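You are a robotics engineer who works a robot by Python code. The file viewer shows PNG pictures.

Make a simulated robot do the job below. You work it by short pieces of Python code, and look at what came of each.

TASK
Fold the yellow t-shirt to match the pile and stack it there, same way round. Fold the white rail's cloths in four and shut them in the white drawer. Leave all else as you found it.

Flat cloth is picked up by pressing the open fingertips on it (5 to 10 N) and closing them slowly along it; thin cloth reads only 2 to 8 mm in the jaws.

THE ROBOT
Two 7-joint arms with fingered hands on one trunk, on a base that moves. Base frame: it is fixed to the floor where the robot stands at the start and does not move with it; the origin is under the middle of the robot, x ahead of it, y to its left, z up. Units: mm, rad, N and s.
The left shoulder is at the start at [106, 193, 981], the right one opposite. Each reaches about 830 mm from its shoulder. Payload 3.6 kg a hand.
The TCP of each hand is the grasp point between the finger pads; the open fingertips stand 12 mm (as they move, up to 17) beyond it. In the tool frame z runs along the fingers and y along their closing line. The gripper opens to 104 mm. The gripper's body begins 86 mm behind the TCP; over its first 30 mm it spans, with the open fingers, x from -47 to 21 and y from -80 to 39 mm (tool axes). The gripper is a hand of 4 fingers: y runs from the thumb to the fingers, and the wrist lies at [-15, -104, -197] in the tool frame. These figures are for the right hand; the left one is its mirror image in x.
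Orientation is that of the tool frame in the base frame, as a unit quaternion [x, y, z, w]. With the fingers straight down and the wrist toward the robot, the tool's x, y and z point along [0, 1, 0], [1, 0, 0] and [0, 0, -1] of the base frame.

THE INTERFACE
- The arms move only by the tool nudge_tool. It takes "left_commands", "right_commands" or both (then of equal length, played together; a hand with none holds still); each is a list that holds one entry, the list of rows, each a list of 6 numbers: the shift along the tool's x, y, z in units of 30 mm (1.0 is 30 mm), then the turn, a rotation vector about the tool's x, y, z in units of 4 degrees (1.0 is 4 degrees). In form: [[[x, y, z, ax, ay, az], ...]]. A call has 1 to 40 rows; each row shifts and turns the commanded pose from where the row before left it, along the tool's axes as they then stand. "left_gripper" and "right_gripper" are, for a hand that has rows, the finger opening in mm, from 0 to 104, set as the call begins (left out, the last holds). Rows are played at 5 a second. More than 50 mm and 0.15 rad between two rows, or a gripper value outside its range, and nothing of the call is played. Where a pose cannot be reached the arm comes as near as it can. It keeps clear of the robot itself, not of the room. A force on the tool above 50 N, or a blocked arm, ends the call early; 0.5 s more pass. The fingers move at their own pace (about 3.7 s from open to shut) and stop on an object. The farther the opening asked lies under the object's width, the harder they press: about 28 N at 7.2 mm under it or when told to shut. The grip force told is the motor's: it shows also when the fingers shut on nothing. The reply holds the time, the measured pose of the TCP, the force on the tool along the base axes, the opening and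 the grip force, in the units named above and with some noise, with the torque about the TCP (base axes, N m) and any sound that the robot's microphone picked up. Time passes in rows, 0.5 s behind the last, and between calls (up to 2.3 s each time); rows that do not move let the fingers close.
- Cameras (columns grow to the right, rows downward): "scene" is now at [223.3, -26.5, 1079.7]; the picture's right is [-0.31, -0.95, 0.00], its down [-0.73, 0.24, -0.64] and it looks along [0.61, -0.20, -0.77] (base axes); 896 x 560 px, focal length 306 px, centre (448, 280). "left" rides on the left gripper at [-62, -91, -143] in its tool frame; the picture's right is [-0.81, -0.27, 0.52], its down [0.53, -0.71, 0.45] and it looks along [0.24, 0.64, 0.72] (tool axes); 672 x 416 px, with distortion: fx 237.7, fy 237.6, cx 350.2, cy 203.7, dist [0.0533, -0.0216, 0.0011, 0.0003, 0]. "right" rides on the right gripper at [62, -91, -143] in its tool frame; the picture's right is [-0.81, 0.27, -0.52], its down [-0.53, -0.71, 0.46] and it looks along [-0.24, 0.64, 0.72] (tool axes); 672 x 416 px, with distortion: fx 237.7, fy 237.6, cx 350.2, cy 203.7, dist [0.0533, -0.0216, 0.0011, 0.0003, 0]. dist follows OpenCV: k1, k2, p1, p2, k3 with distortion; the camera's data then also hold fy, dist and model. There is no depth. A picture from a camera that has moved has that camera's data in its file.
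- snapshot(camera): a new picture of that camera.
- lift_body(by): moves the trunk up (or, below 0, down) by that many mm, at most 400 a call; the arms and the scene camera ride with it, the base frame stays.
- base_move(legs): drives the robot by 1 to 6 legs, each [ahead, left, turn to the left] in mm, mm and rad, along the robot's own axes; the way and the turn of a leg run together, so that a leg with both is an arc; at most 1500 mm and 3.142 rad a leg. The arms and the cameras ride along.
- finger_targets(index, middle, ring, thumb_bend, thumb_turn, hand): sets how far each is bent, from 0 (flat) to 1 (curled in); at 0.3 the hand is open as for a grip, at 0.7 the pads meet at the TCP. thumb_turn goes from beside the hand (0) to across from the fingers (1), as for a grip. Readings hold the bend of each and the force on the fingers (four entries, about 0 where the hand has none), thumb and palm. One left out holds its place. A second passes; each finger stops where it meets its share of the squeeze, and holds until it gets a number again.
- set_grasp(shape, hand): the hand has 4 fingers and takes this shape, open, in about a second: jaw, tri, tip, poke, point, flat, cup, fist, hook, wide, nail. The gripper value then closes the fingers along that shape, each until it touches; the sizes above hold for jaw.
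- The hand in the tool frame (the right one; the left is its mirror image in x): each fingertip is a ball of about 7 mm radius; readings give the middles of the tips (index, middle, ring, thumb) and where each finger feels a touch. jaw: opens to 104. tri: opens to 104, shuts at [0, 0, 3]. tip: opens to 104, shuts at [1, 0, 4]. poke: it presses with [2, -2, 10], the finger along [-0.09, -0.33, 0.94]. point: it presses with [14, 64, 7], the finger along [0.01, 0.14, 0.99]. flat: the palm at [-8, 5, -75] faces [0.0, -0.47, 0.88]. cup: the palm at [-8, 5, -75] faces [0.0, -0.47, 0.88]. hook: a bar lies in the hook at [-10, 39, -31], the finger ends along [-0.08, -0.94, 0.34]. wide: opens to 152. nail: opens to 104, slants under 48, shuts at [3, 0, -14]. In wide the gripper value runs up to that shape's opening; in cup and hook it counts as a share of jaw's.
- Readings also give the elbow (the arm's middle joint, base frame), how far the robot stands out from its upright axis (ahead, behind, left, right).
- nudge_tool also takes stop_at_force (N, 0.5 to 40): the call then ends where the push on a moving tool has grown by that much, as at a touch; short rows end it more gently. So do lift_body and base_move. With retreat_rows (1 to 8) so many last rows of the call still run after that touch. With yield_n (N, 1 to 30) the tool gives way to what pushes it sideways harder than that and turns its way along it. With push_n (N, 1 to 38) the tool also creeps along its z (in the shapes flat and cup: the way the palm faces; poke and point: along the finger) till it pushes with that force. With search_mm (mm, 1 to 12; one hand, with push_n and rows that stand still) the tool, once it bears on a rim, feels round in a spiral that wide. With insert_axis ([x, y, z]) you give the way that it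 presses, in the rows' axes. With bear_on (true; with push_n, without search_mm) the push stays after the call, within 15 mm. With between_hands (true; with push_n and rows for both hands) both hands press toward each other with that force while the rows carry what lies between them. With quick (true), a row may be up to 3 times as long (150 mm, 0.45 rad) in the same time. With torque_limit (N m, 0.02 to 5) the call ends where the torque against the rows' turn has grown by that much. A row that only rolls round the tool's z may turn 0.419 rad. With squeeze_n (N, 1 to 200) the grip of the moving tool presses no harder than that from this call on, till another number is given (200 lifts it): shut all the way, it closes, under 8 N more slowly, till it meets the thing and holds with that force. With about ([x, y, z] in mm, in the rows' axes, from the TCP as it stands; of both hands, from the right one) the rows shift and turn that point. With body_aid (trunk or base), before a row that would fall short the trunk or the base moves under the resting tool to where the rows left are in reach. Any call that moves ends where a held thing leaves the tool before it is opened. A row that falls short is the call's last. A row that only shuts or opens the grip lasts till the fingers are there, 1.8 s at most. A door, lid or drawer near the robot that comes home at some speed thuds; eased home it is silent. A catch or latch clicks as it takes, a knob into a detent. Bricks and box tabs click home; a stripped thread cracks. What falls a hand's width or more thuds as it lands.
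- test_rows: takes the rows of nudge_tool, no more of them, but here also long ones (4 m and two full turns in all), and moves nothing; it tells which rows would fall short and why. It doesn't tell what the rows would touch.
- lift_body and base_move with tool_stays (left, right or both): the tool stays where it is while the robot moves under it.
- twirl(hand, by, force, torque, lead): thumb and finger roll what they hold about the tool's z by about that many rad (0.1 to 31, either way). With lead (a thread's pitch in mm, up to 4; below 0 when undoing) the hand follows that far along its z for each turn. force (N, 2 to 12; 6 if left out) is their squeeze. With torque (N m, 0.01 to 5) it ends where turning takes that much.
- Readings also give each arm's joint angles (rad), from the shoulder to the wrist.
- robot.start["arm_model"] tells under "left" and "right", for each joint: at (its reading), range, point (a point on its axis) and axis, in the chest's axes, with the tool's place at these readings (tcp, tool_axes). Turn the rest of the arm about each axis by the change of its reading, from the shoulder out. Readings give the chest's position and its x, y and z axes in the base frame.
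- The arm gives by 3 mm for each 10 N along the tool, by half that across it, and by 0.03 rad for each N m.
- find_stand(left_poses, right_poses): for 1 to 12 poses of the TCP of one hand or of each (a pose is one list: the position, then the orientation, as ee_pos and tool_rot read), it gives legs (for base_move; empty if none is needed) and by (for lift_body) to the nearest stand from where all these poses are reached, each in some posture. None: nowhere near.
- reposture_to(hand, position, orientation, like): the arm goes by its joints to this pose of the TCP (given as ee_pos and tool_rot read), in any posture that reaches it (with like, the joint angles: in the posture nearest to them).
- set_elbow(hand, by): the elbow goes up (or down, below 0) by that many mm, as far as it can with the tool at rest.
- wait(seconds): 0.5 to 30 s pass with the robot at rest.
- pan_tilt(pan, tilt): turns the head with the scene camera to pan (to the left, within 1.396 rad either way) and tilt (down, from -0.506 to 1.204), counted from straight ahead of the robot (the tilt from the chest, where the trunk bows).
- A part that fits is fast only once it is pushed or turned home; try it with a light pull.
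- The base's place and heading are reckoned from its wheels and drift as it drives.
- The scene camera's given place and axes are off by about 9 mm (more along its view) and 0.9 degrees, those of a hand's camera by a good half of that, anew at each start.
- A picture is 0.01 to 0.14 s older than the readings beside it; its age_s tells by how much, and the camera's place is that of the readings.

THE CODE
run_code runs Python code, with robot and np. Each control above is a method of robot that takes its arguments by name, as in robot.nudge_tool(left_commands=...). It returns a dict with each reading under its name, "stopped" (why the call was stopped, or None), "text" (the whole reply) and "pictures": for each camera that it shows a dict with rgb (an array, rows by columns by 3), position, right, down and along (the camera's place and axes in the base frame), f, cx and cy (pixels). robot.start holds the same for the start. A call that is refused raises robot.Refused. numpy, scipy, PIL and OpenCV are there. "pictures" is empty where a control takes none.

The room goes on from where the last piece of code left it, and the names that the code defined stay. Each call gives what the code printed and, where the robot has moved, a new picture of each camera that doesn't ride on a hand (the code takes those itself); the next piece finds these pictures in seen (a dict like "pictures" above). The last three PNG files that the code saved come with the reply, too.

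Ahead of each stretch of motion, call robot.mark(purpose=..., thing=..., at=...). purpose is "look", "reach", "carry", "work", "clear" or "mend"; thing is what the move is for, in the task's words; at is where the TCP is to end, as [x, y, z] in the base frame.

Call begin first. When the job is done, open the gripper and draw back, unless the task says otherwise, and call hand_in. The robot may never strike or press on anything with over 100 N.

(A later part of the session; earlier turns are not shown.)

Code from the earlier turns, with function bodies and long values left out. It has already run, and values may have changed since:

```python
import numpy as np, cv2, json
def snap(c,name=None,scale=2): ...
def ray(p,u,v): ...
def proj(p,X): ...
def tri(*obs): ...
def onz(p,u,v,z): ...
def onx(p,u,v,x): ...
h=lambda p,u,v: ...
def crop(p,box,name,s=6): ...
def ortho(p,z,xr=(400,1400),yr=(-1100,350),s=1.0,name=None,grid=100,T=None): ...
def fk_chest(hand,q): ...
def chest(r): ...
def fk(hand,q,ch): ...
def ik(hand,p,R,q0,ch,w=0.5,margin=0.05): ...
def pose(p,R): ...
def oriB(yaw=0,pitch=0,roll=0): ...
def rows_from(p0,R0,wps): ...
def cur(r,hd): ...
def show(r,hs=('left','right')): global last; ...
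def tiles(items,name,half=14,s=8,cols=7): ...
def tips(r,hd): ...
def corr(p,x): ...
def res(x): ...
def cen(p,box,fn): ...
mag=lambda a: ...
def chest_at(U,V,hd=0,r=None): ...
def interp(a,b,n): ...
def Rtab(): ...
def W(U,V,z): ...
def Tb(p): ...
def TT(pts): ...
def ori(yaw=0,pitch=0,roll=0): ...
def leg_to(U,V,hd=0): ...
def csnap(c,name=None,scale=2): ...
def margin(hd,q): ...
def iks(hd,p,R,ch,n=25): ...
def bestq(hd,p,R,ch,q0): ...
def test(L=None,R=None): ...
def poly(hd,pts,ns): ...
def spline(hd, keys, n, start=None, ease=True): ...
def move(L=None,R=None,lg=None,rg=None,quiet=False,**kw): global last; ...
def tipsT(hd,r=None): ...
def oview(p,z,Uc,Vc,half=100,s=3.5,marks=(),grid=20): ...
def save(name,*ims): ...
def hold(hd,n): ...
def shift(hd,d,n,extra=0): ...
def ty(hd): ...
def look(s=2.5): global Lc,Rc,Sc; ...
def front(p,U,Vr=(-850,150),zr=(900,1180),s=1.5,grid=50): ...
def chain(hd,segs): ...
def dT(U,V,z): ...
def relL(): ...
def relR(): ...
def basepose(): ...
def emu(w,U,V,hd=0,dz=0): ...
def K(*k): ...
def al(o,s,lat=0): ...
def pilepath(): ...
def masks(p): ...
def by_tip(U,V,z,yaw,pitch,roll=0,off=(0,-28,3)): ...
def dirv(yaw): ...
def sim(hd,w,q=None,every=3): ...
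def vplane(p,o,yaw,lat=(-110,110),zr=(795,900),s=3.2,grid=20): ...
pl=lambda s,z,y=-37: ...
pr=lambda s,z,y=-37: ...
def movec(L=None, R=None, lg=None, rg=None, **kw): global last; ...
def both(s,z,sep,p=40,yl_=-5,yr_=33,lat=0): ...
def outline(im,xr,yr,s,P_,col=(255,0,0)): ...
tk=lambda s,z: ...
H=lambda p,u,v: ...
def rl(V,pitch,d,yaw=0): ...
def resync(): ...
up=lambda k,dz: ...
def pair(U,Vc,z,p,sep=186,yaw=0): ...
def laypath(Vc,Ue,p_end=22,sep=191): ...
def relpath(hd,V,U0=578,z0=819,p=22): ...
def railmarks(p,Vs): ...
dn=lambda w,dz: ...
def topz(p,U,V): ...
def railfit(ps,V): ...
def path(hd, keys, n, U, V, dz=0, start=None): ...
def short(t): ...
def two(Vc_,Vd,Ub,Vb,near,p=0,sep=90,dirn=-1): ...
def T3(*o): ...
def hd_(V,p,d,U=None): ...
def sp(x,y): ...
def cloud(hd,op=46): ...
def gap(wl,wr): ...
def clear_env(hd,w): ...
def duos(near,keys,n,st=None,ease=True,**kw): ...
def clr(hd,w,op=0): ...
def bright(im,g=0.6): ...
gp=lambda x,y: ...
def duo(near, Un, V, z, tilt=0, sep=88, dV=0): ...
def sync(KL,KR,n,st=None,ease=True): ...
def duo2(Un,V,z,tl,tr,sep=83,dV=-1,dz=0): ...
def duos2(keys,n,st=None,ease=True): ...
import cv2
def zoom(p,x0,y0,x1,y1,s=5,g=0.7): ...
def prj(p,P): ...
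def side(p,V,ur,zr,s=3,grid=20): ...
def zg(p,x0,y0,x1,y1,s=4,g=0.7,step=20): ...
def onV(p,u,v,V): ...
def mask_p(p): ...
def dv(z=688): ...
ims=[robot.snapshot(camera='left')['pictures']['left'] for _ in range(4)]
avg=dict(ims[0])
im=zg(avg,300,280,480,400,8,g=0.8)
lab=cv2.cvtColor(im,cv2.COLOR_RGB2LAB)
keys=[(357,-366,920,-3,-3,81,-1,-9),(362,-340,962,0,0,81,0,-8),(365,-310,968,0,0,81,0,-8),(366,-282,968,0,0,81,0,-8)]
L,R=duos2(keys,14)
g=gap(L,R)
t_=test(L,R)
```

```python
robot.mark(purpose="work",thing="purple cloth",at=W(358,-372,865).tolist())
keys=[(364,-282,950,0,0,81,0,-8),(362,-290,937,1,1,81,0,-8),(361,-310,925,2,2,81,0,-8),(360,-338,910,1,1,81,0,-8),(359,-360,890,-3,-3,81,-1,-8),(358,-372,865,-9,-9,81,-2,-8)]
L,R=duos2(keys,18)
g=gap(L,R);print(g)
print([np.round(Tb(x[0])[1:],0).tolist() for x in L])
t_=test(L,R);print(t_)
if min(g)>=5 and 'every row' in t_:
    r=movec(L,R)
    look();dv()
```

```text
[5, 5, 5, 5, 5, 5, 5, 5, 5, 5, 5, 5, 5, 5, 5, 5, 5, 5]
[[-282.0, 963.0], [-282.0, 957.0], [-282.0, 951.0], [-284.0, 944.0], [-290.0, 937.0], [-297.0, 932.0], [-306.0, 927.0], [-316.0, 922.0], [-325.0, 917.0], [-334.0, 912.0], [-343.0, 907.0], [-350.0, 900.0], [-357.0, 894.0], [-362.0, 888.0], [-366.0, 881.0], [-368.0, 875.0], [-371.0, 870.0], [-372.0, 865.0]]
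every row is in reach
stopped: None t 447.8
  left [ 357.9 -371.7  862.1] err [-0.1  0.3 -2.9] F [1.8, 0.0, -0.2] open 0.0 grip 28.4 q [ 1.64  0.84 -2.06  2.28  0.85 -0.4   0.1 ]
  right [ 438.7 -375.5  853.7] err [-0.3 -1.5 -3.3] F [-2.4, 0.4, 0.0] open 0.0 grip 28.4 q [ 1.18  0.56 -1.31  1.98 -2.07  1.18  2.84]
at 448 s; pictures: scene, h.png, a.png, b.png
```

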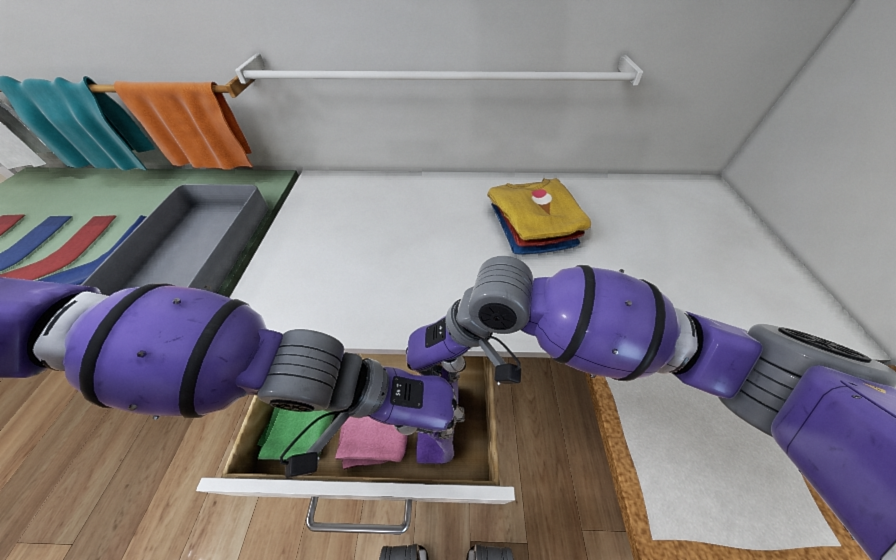

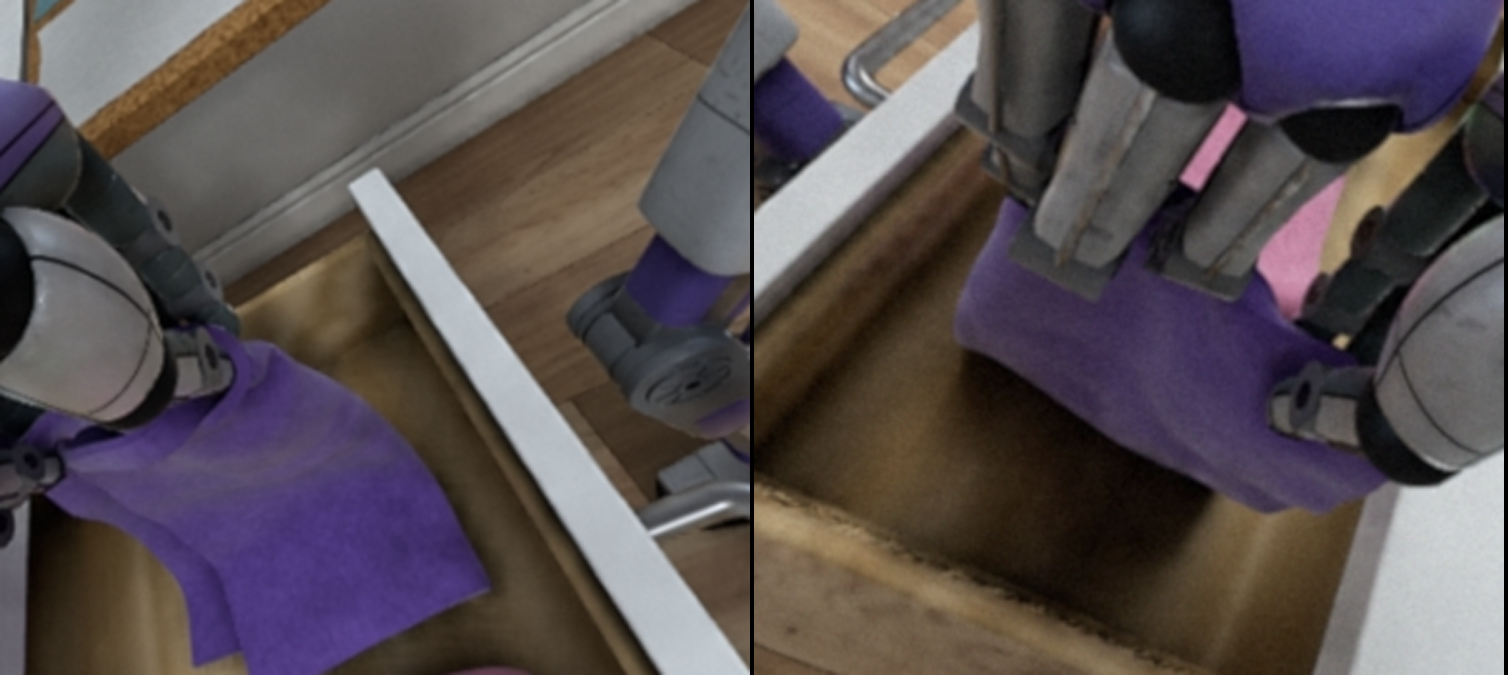

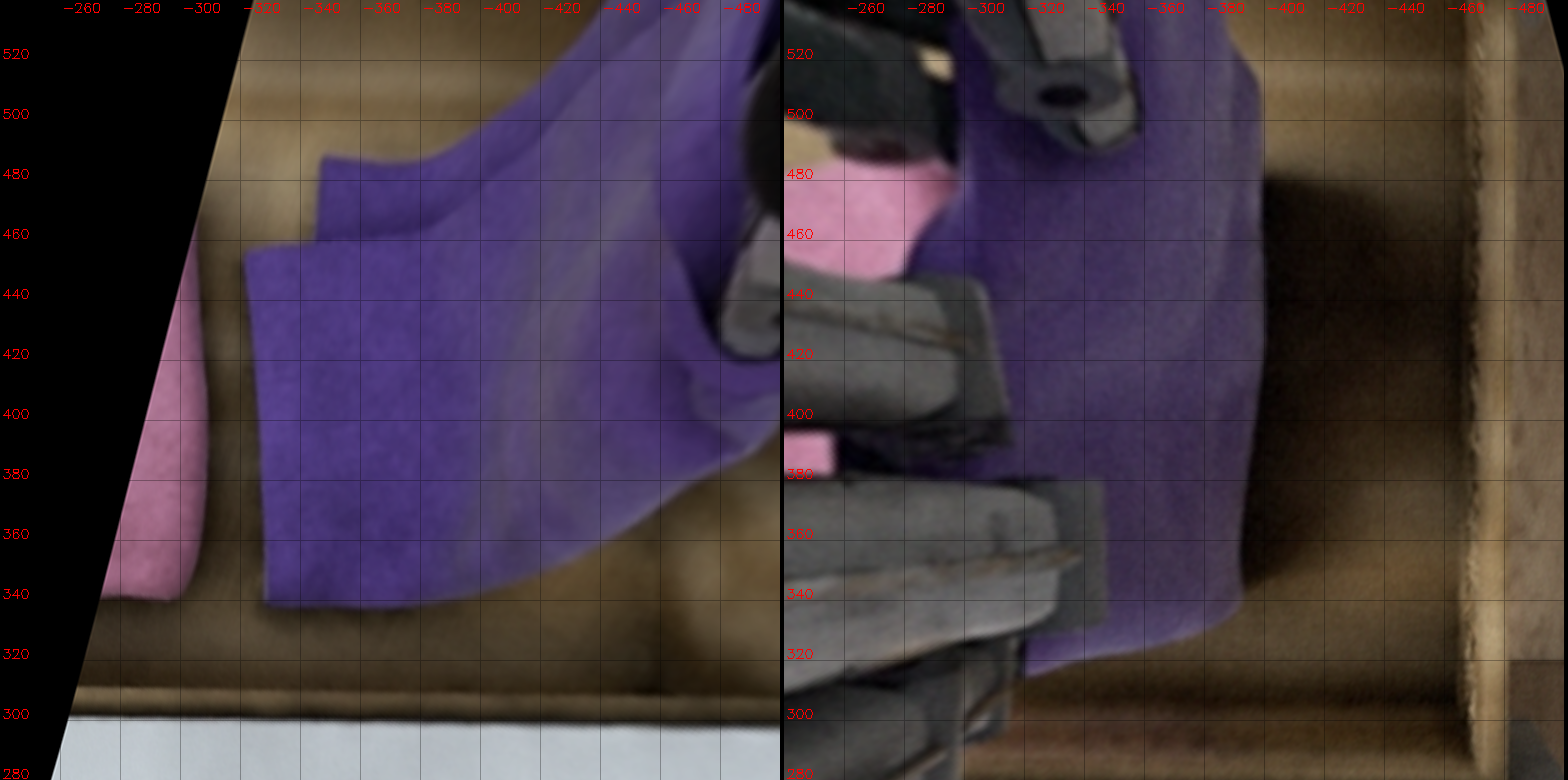

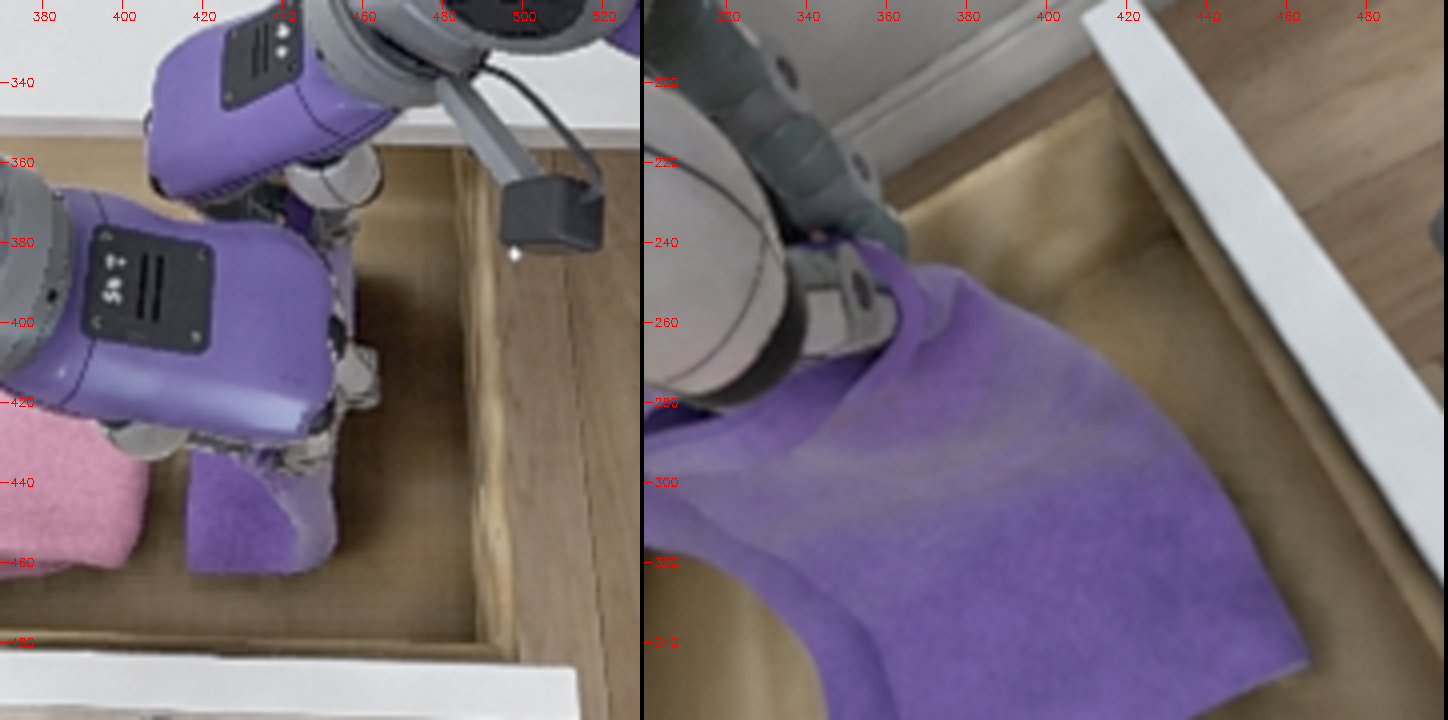

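```python
keys=[(357,-391,830,-9,-9,81,-3,-8),(356,-391,797,-11,-11,81,-4,-7),(356,-368,772,-14,-14,81,-6,-6),(356,-350,745,-16,-16,81,-7,-4)]
L,R=duos2(keys,14)
g=gap(L,R);print(g)
print([np.round(Tb(x[0])[1:],0).tolist() for x in L])
print(clr('left',L),clr('right',R))
L2,R2=duos2(keys+[(356,-338,714,-16,-16,81,-8,-1)],18)
print(gap(L2,R2),clr('left',L2),clr('right',R2))
print(test(L2,R2))
```

```text
[5, 5, 5, 5, 5, 5, 6, 6, 6, 6, 6, 6, 6, 6]
[[-376.0, 860.0], [-381.0, 854.0], [-386.0, 846.0], [-390.0, 837.0], [-391.0, 826.0], [-391.0, 813.0], [-391.0, 800.0], [-388.0, 790.0], [-378.0, 781.0], [-368.0, 772.0], [-362.0, 764.0], [-357.0, 757.0], [-353.0, 750.0], [-350.0, 745.0]]
{'panel': 27, 'table': 100, 'wl': 181, 'wr': 64, 'floor': 50, 'side': 216} {'panel': 108, 'table': 21, 'wl': 284, 'wr': 53, 'floor': 46, 'side': 179}
[5, 5, 5, 5, 5, 5, 6, 6, 6, 6, 6, 6, 6, 6, 6, 7, 6, 6] {'panel': 27, 'table': 97, 'wl': 152, 'wr': 65, 'floor': 19, 'side': 216} {'panel': 100, 'table': 21, 'wl': 266, 'wr': 53, 'floor': 18, 'side': 179}
every row is in reach
at 449 s; pictures: scene
```

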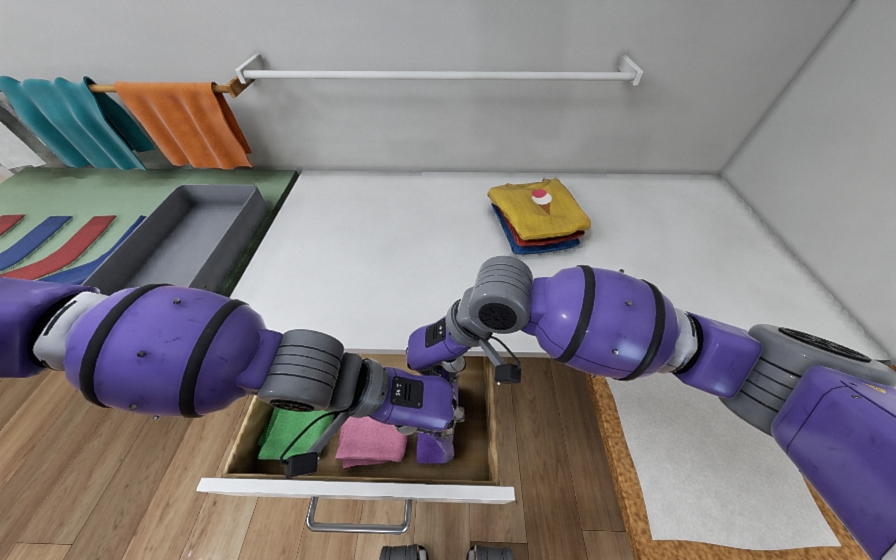

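```python
robot.mark(purpose="work",thing="purple cloth",at=W(356,-350,745).tolist())
r=movec(L,R)
look();dv()
```

```text
stopped: None t 451.8
  left [ 355.3 -349.   742.9] err [-0.7  1.  -2.1] F [2.6, -0.6, 0.2] open 0.0 grip 28.0 q [ 1.44  0.76 -2.22  1.87  0.72  0.06  0.01]
  right [ 436.  -358.1  737. ] err [-1.  -1.1 -4. ] F [-2.7, 1.1, -0.2] open 0.0 grip 27.9 q [ 1.07  0.38 -1.43  1.64 -2.25  1.09  2.78]
at 452 s; pictures: scene, h.png, a.png, b.png
```

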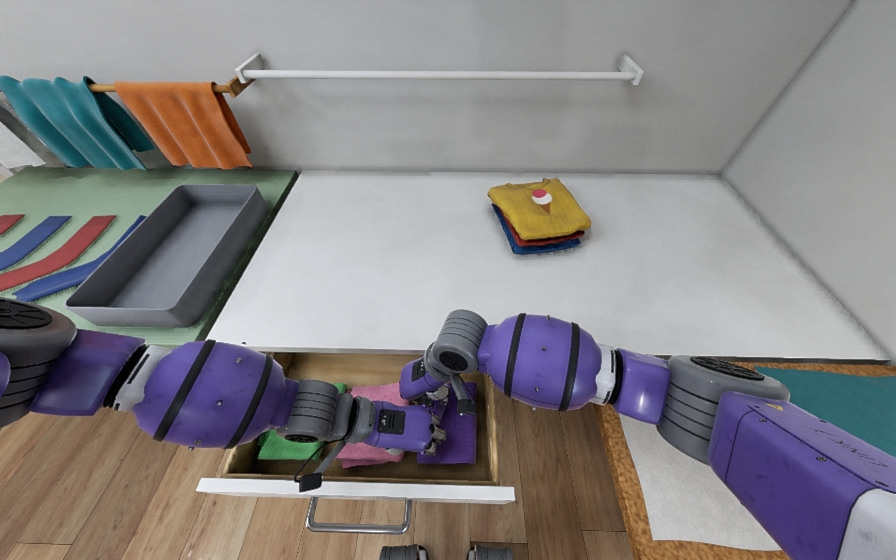

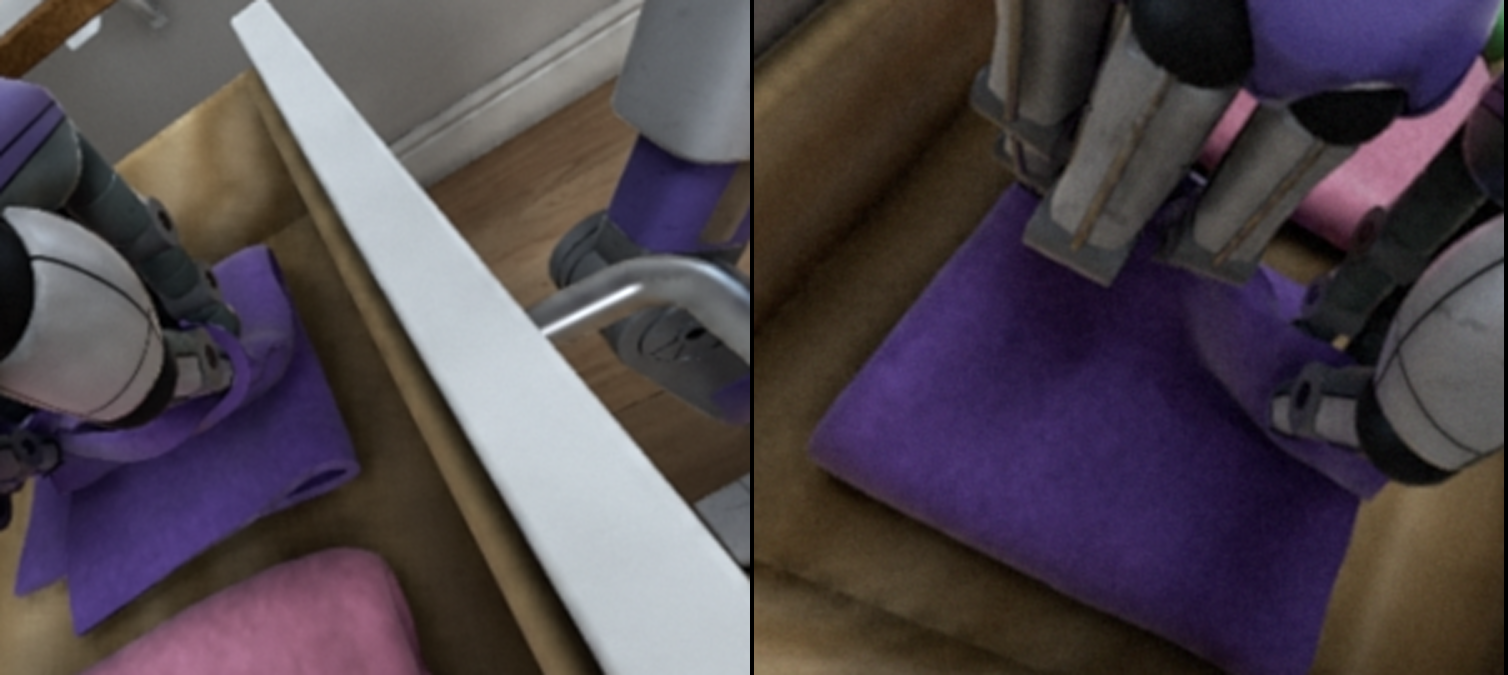

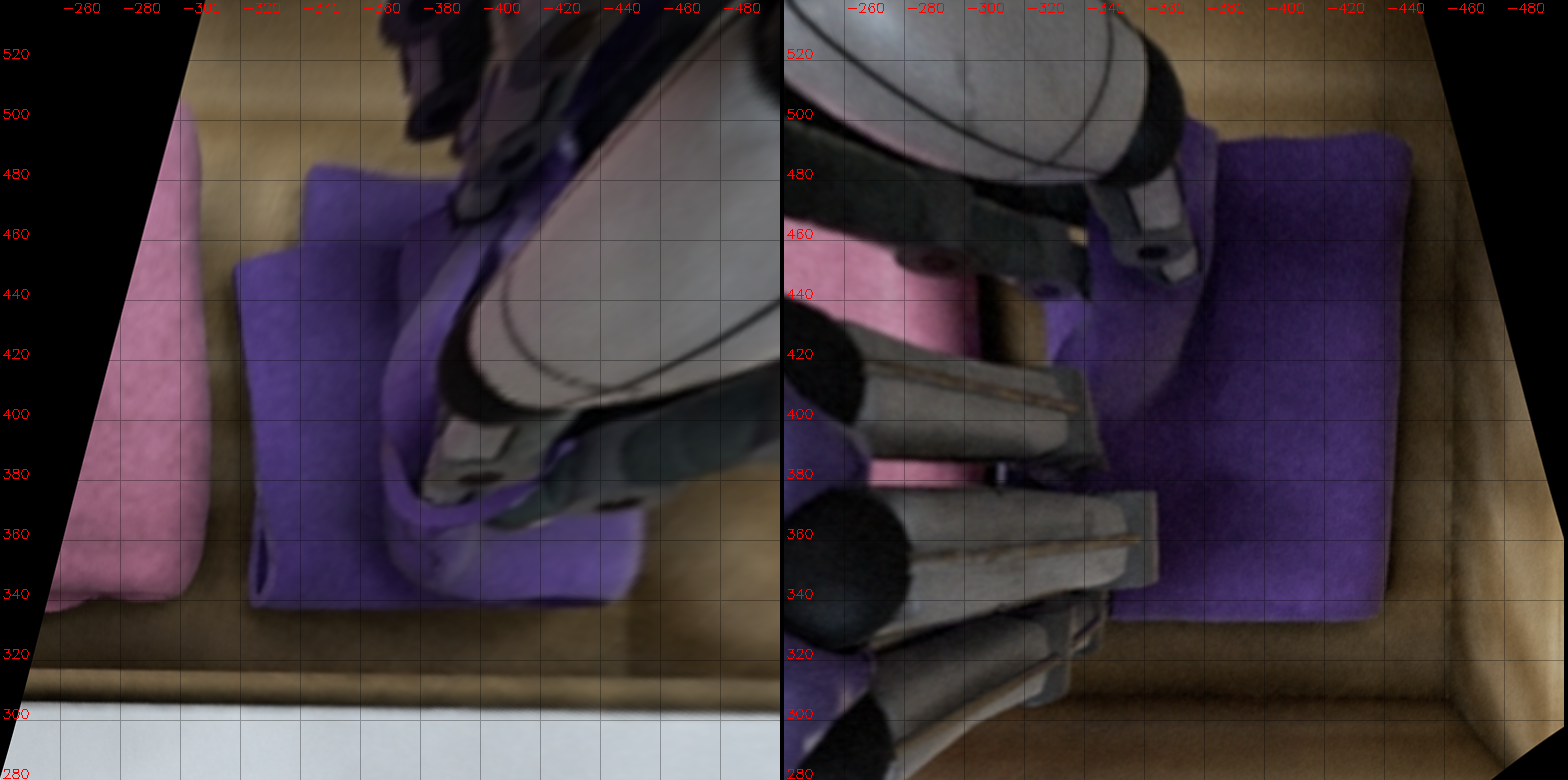

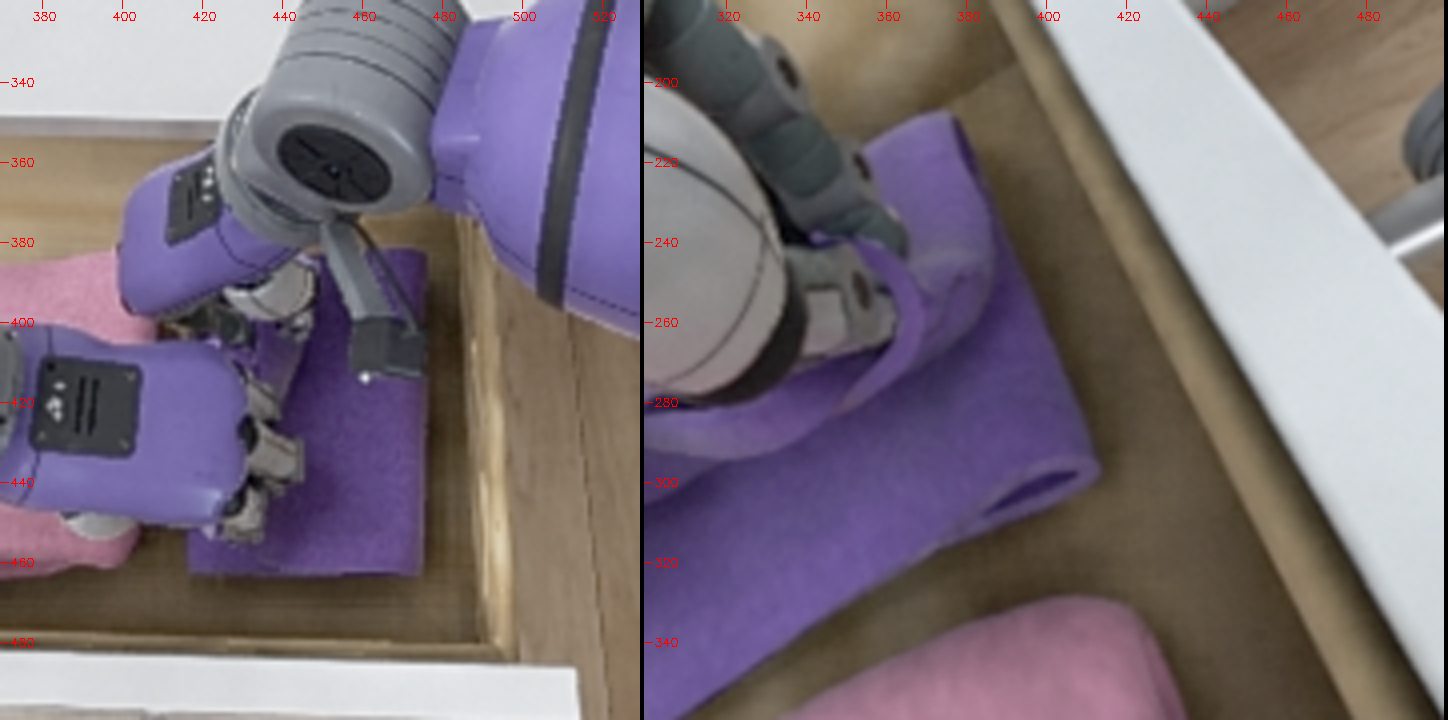

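```python
robot.mark(purpose="work",thing="purple cloth",at=W(355,-362,735).tolist())
keys=[(356,-368,790,-13,-13,81,-6,-6),(356,-392,821,-9,-9,81,-3,-8),(356,-407,812,-9,-9,81,-3,-8),(356,-405,784,-11,-11,81,-4,-7),(355,-382,759,-14,-14,81,-5,-6),(355,-362,735,-16,-16,81,-6,-4)]
L,R=duos2(keys,20)
g=gap(L,R);print(g)
print([np.round(Tb(x[0])[1:],0).tolist() for x in L])
print(clr('left',L),clr('right',R))
t_=test(L,R);print(t_)
if min(g)>=5 and 'every row' in t_:
    r=movec(L,R)
    look();dv(692)
```

```text
[6, 6, 6, 6, 6, 6, 6, 6, 5, 5, 5, 5, 6, 6, 6, 6, 6, 7, 7, 7]
[[-351.0, 750.0], [-354.0, 757.0], [-356.0, 765.0], [-360.0, 773.0], [-364.0, 782.0], [-369.0, 792.0], [-375.0, 803.0], [-382.0, 815.0], [-391.0, 821.0], [-404.0, 816.0], [-407.0, 806.0], [-406.0, 793.0], [-404.0, 781.0], [-397.0, 772.0], [-388.0, 765.0], [-381.0, 758.0], [-375.0, 751.0], [-370.0, 745.0], [-366.0, 739.0], [-362.0, 735.0]]
{'panel': 26, 'table': 99, 'wl': 184, 'wr': 46, 'floor': 40, 'side': 200} {'panel': 107, 'table': 21, 'wl': 288, 'wr': 36, 'floor': 36, 'side': 162}
every row is in reach
stopped: None t 456.3
  left [ 354.4 -359.9  732.1] err [-0.6  2.1 -2.9] F [2.7, -0.8, -0.1] open 0.0 grip 27.9 q [ 1.39  0.73 -2.19  1.82  0.69  0.06  0.04]
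  right [ 435.4 -368.7  727.6] err [-0.6 -0.7 -3.4] F [-2.7, 0.8, -0.2] open 0.0 grip 27.8 q [ 1.05  0.4  -1.42  1.63 -2.25  1.06  2.75]
at 456 s; pictures: scene, h.png, a.png, b.png
```

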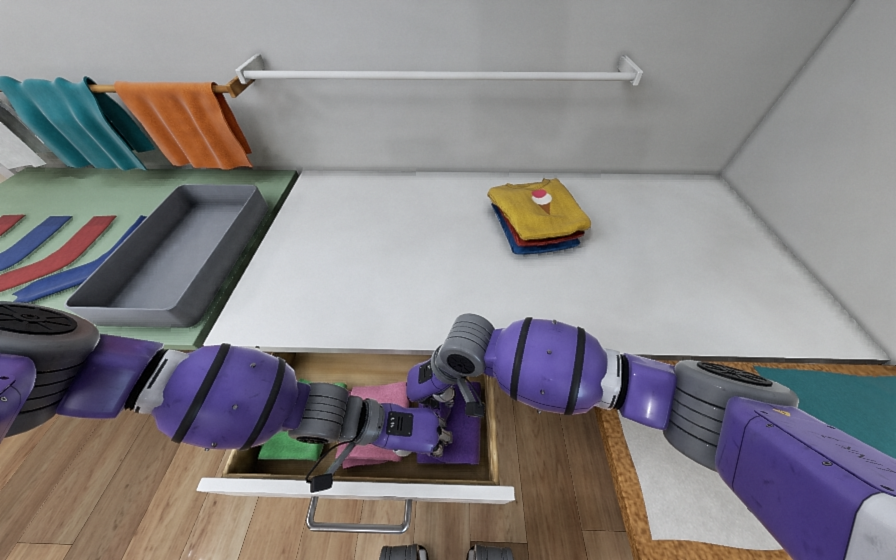

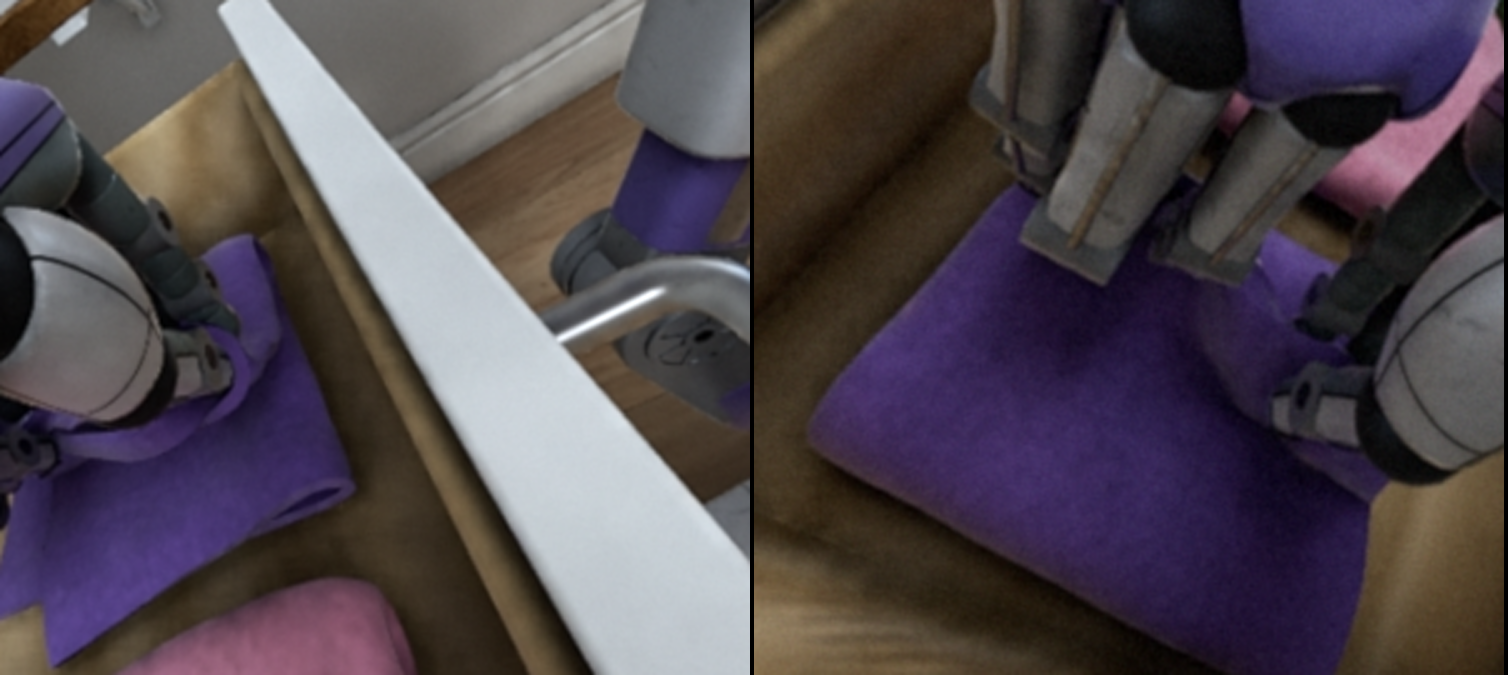

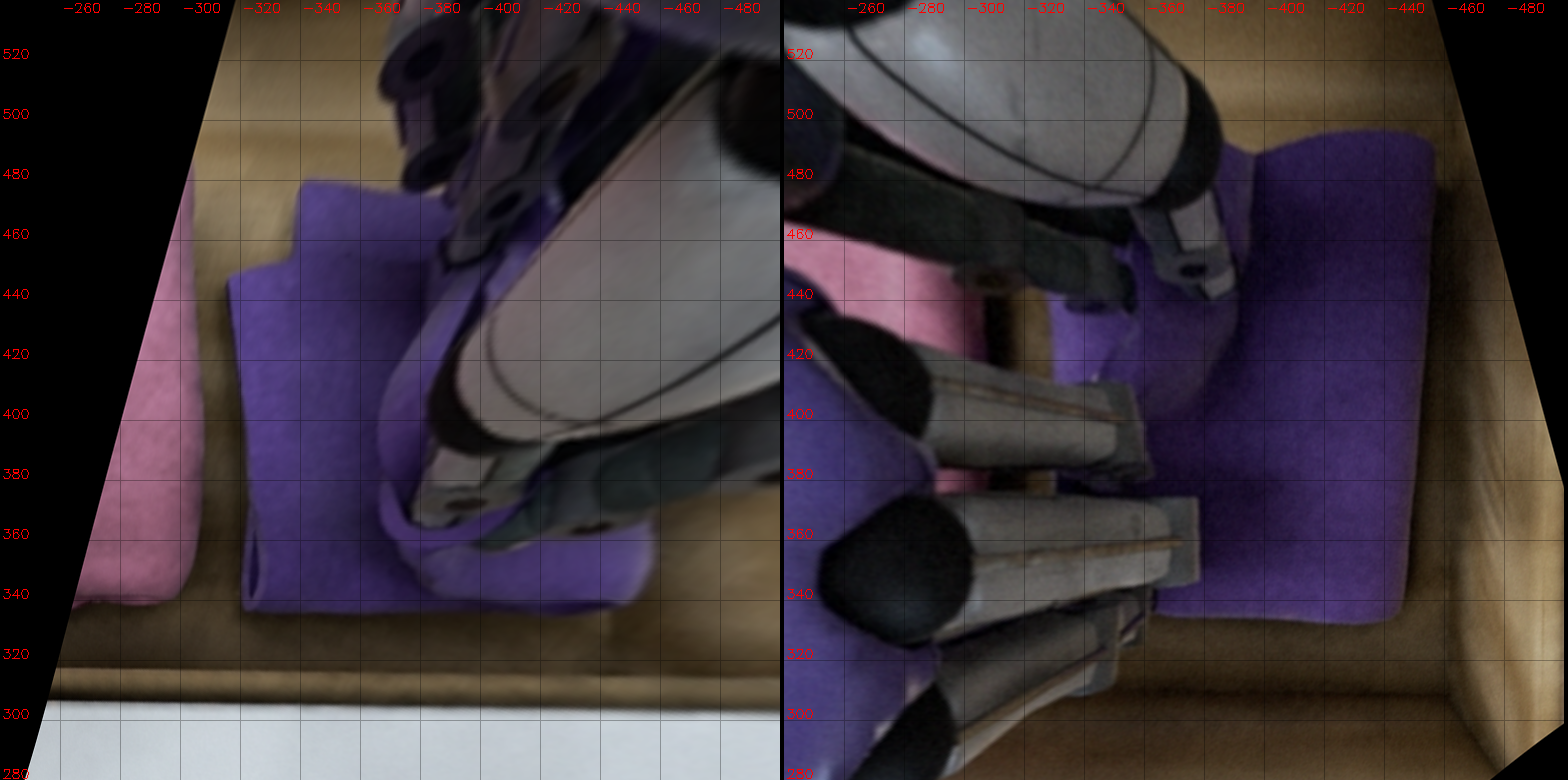

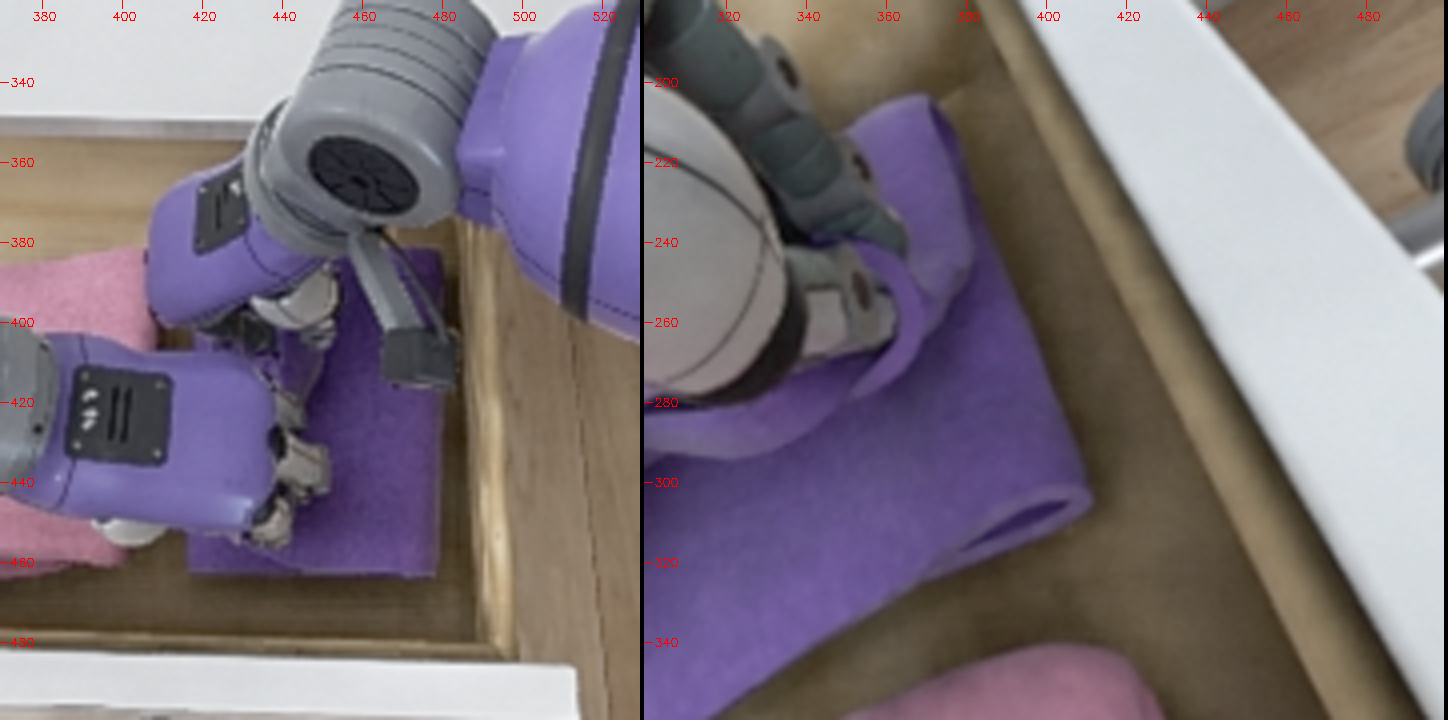

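```python
robot.mark(purpose="work",thing="purple cloth",at=W(355,-339,717).tolist())
L,R=duos2([(355,-339,717,-16,-16,81,-8,0)],5)
print(gap(L,R),clr('left',L),clr('right',R))
r=movec(L,R)
robot.mark(purpose="clear",thing="purple cloth",at=W(353,-312,790).tolist())
L1,R1=duos2([(355,-333,718,-16,-16,82,-8,0)],5)
st={'left':L1[-1],'right':R1[-1]}
try:
    L2,R2=duos2([(355,-320,726,-16,-16,83,-8,0),(354,-311,750,-15,-15,85,-8,0),(353,-312,790,-12,-12,88,-10,0)],8,st=st)
except Exception as e:
    print('dict no',e)
    L2,R2=duos2([(355,-320,726,-16,-16,83,-8,0),(354,-311,750,-15,-15,85,-8,0),(353,-312,790,-12,-12,88,-10,0)],8,st=(L1[-1],R1[-1]))
L,R=L1+L2,R1+R2
print([np.round(Tb(x[0]),0).tolist() for x in L])
print(gap(L,R),clr('left',L,32),clr('right',R,32))
look();dv(695)
```

```text
[7, 7, 6, 6, 6] {'panel': 26, 'table': 98, 'wl': 155, 'wr': 81, 'floor': 22, 'side': 250} {'panel': 103, 'table': 22, 'wl': 268, 'wr': 43, 'floor': 22, 'side': 190}
stopped: None t 457.8
  left [ 354.2 -337.7  714.6] err [-0.8  1.3 -2.4] F [2.5, -1.2, 0.6] open 0.0 grip 28.2 q [ 1.39  0.74 -2.24  1.76  0.67  0.15  0.04]
  right [ 435.4 -347.4  713. ] err [-0.6 -0.4 -4. ] F [-2.9, 1.2, -0.4] open 0.0 grip 27.7 q [ 1.03  0.33 -1.43  1.54 -2.27  1.04  2.74]
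dict no ufunc 'subtract' did not contain a loop with signature matching types (dtype('float64'), dtype('<U1')) -> None
[[355.0, -338.0, 717.0], [355.0, -337.0, 717.0], [355.0, -335.0, 718.0], [355.0, -334.0, 718.0], [355.0, -333.0, 718.0], [355.0, -326.0, 721.0], [355.0, -320.0, 726.0], [354.0, -314.0, 737.0], [354.0, -311.0, 750.0], [354.0, -311.0, 762.0], [353.0, -311.0, 774.0], [353.0, -312.0, 783.0], [353.0, -312.0, 790.0]]
[6, 6, 6, 6, 6, 7, 7, 8, 9, 10, 11, 12, 12] {'panel': 25, 'table': 98, 'wl': 146, 'wr': 86, 'floor': 18, 'side': 255} {'panel': 103, 'table': 17, 'wl': 246, 'wr': 61, 'floor': 18, 'side': 204}
at 458 s; pictures: scene, h.png, a.png, b.png
```

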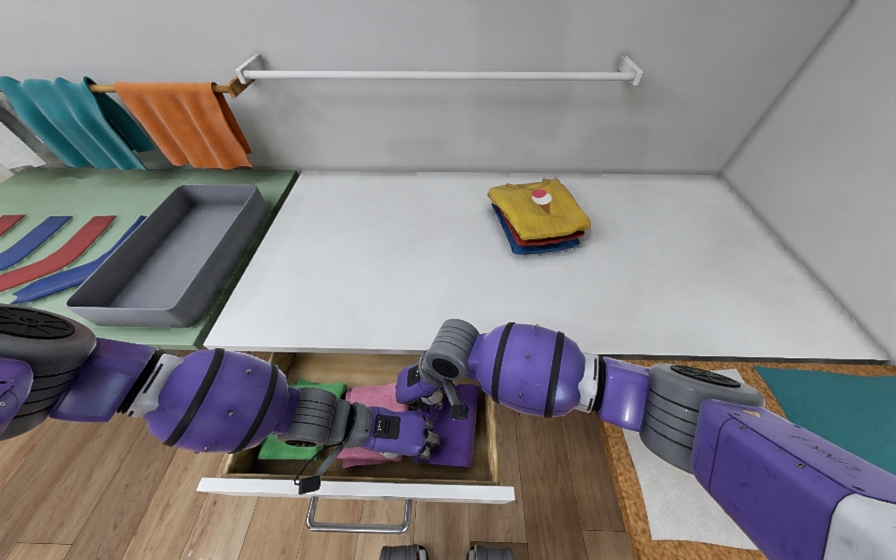

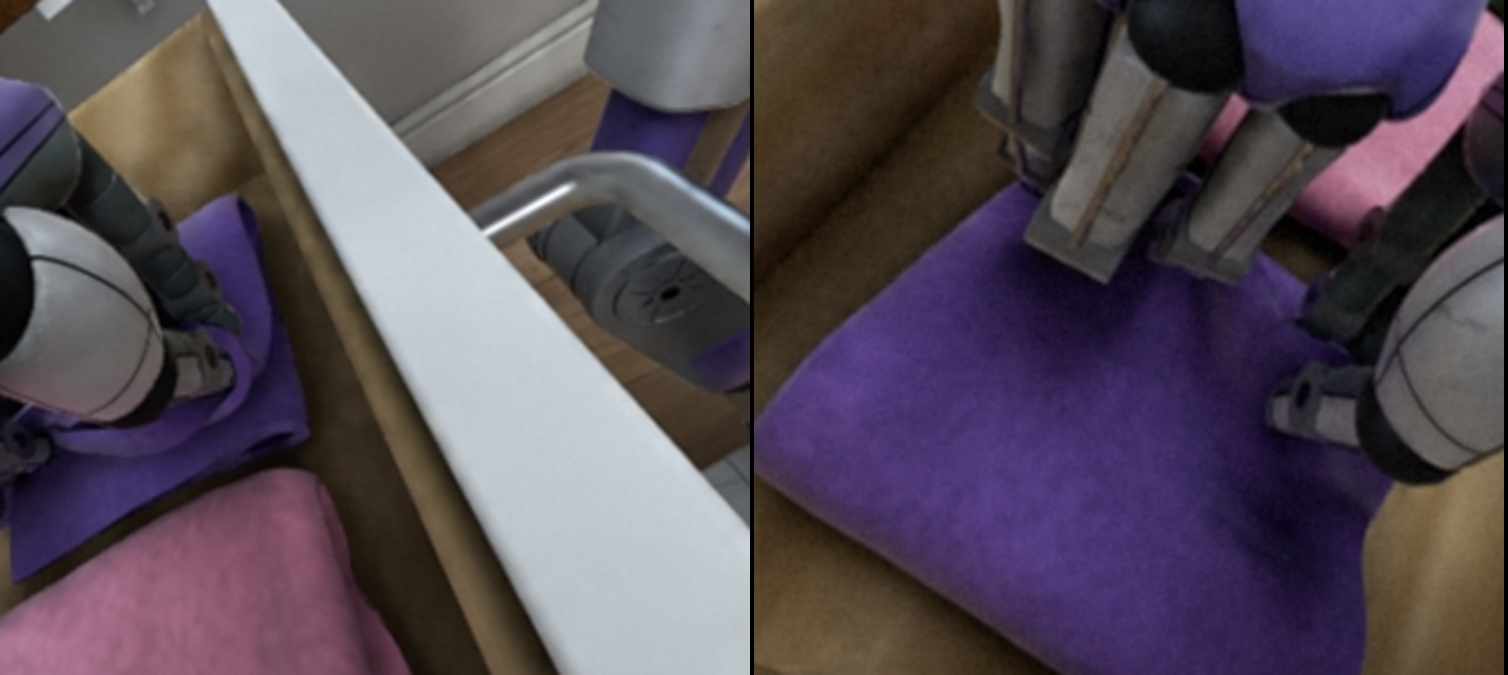

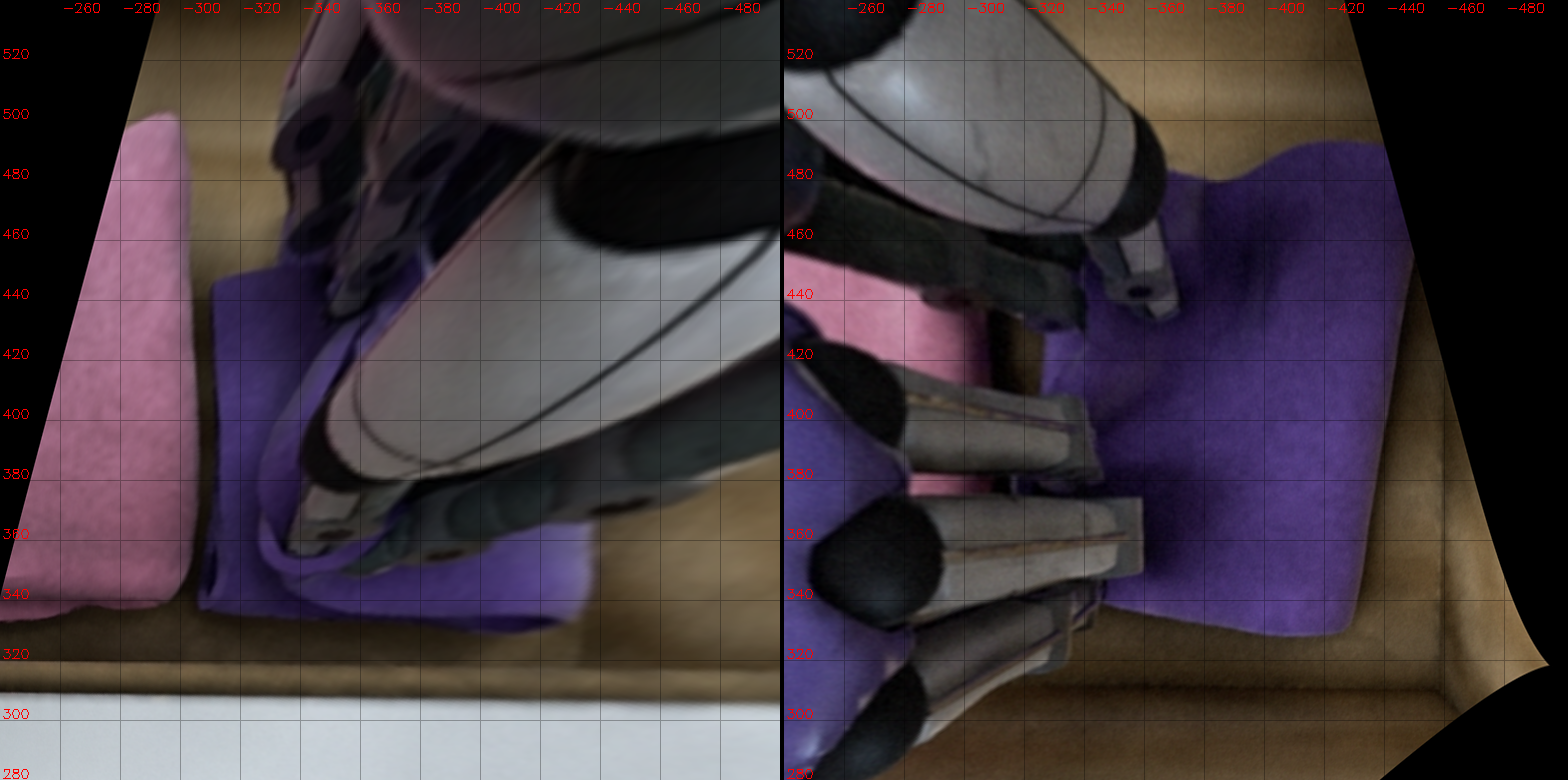

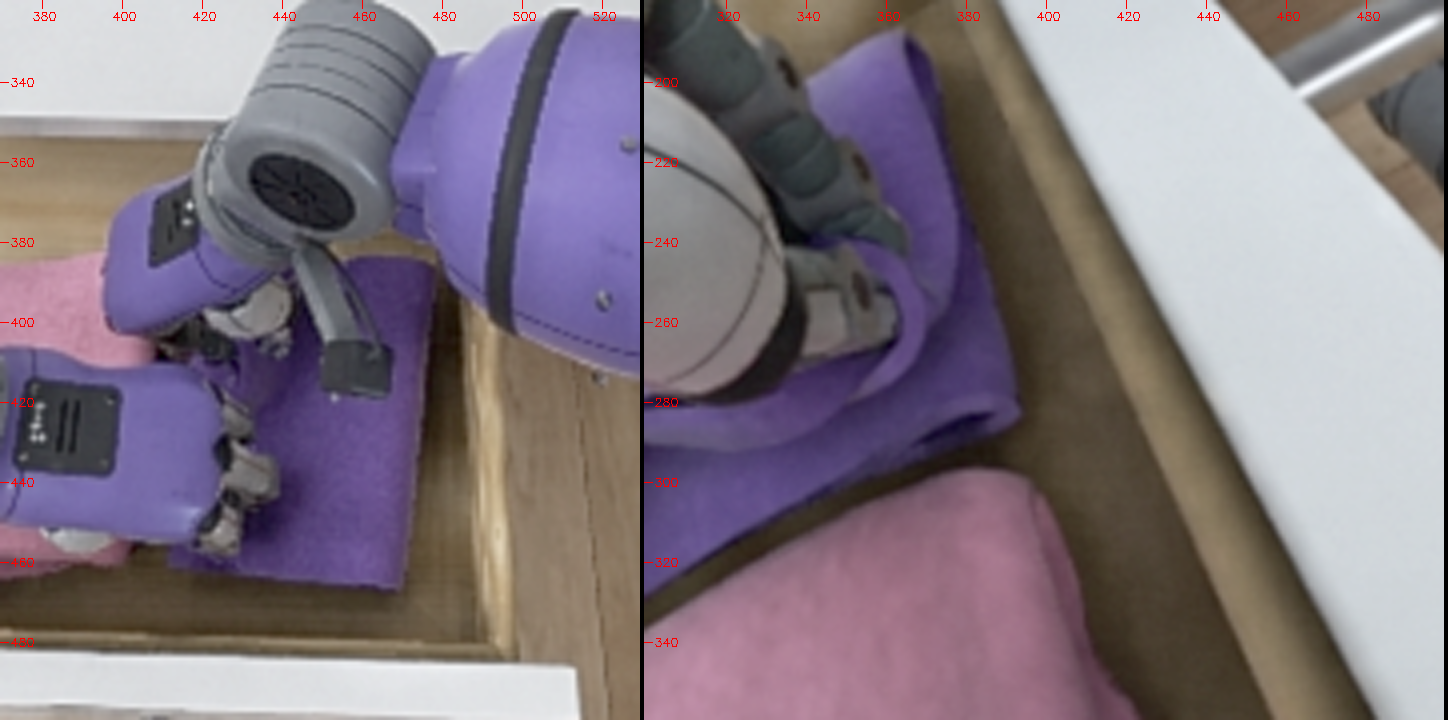

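```python
L1,R1=duos2([(355,-337,718,-16,-16,82,-8,0)],5)
L2,R2=duos2([(355,-324,724,-16,-16,83,-8,0),(354,-313,748,-15,-15,85,-8,0),(353,-312,790,-12,-12,88,-10,0)],8,st=(L1[-1],R1[-1]))
L,R=L1+L2,R1+R2
r=movec(L,R,32,32)
look();dv(697)
```

```text
stopped: None t 461.4
  left [ 352.3 -310.5  787.9] err [-0.7  1.5 -2.1] F [-0.2, 0.5, 0.0] open 33.8 grip 0.1 q [ 1.66  0.89 -2.37  2.06  0.67 -0.01  0.11]
  right [ 440.6 -323.4  786.6] err [-0.4 -1.4 -3.4] F [-0.5, 0.2, -0.6] open 33.1 grip 0.1 q [ 1.11  0.34 -1.37  1.72 -2.22  1.16  2.83]
at 461 s; pictures: scene, h.png, a.png, b.png
```

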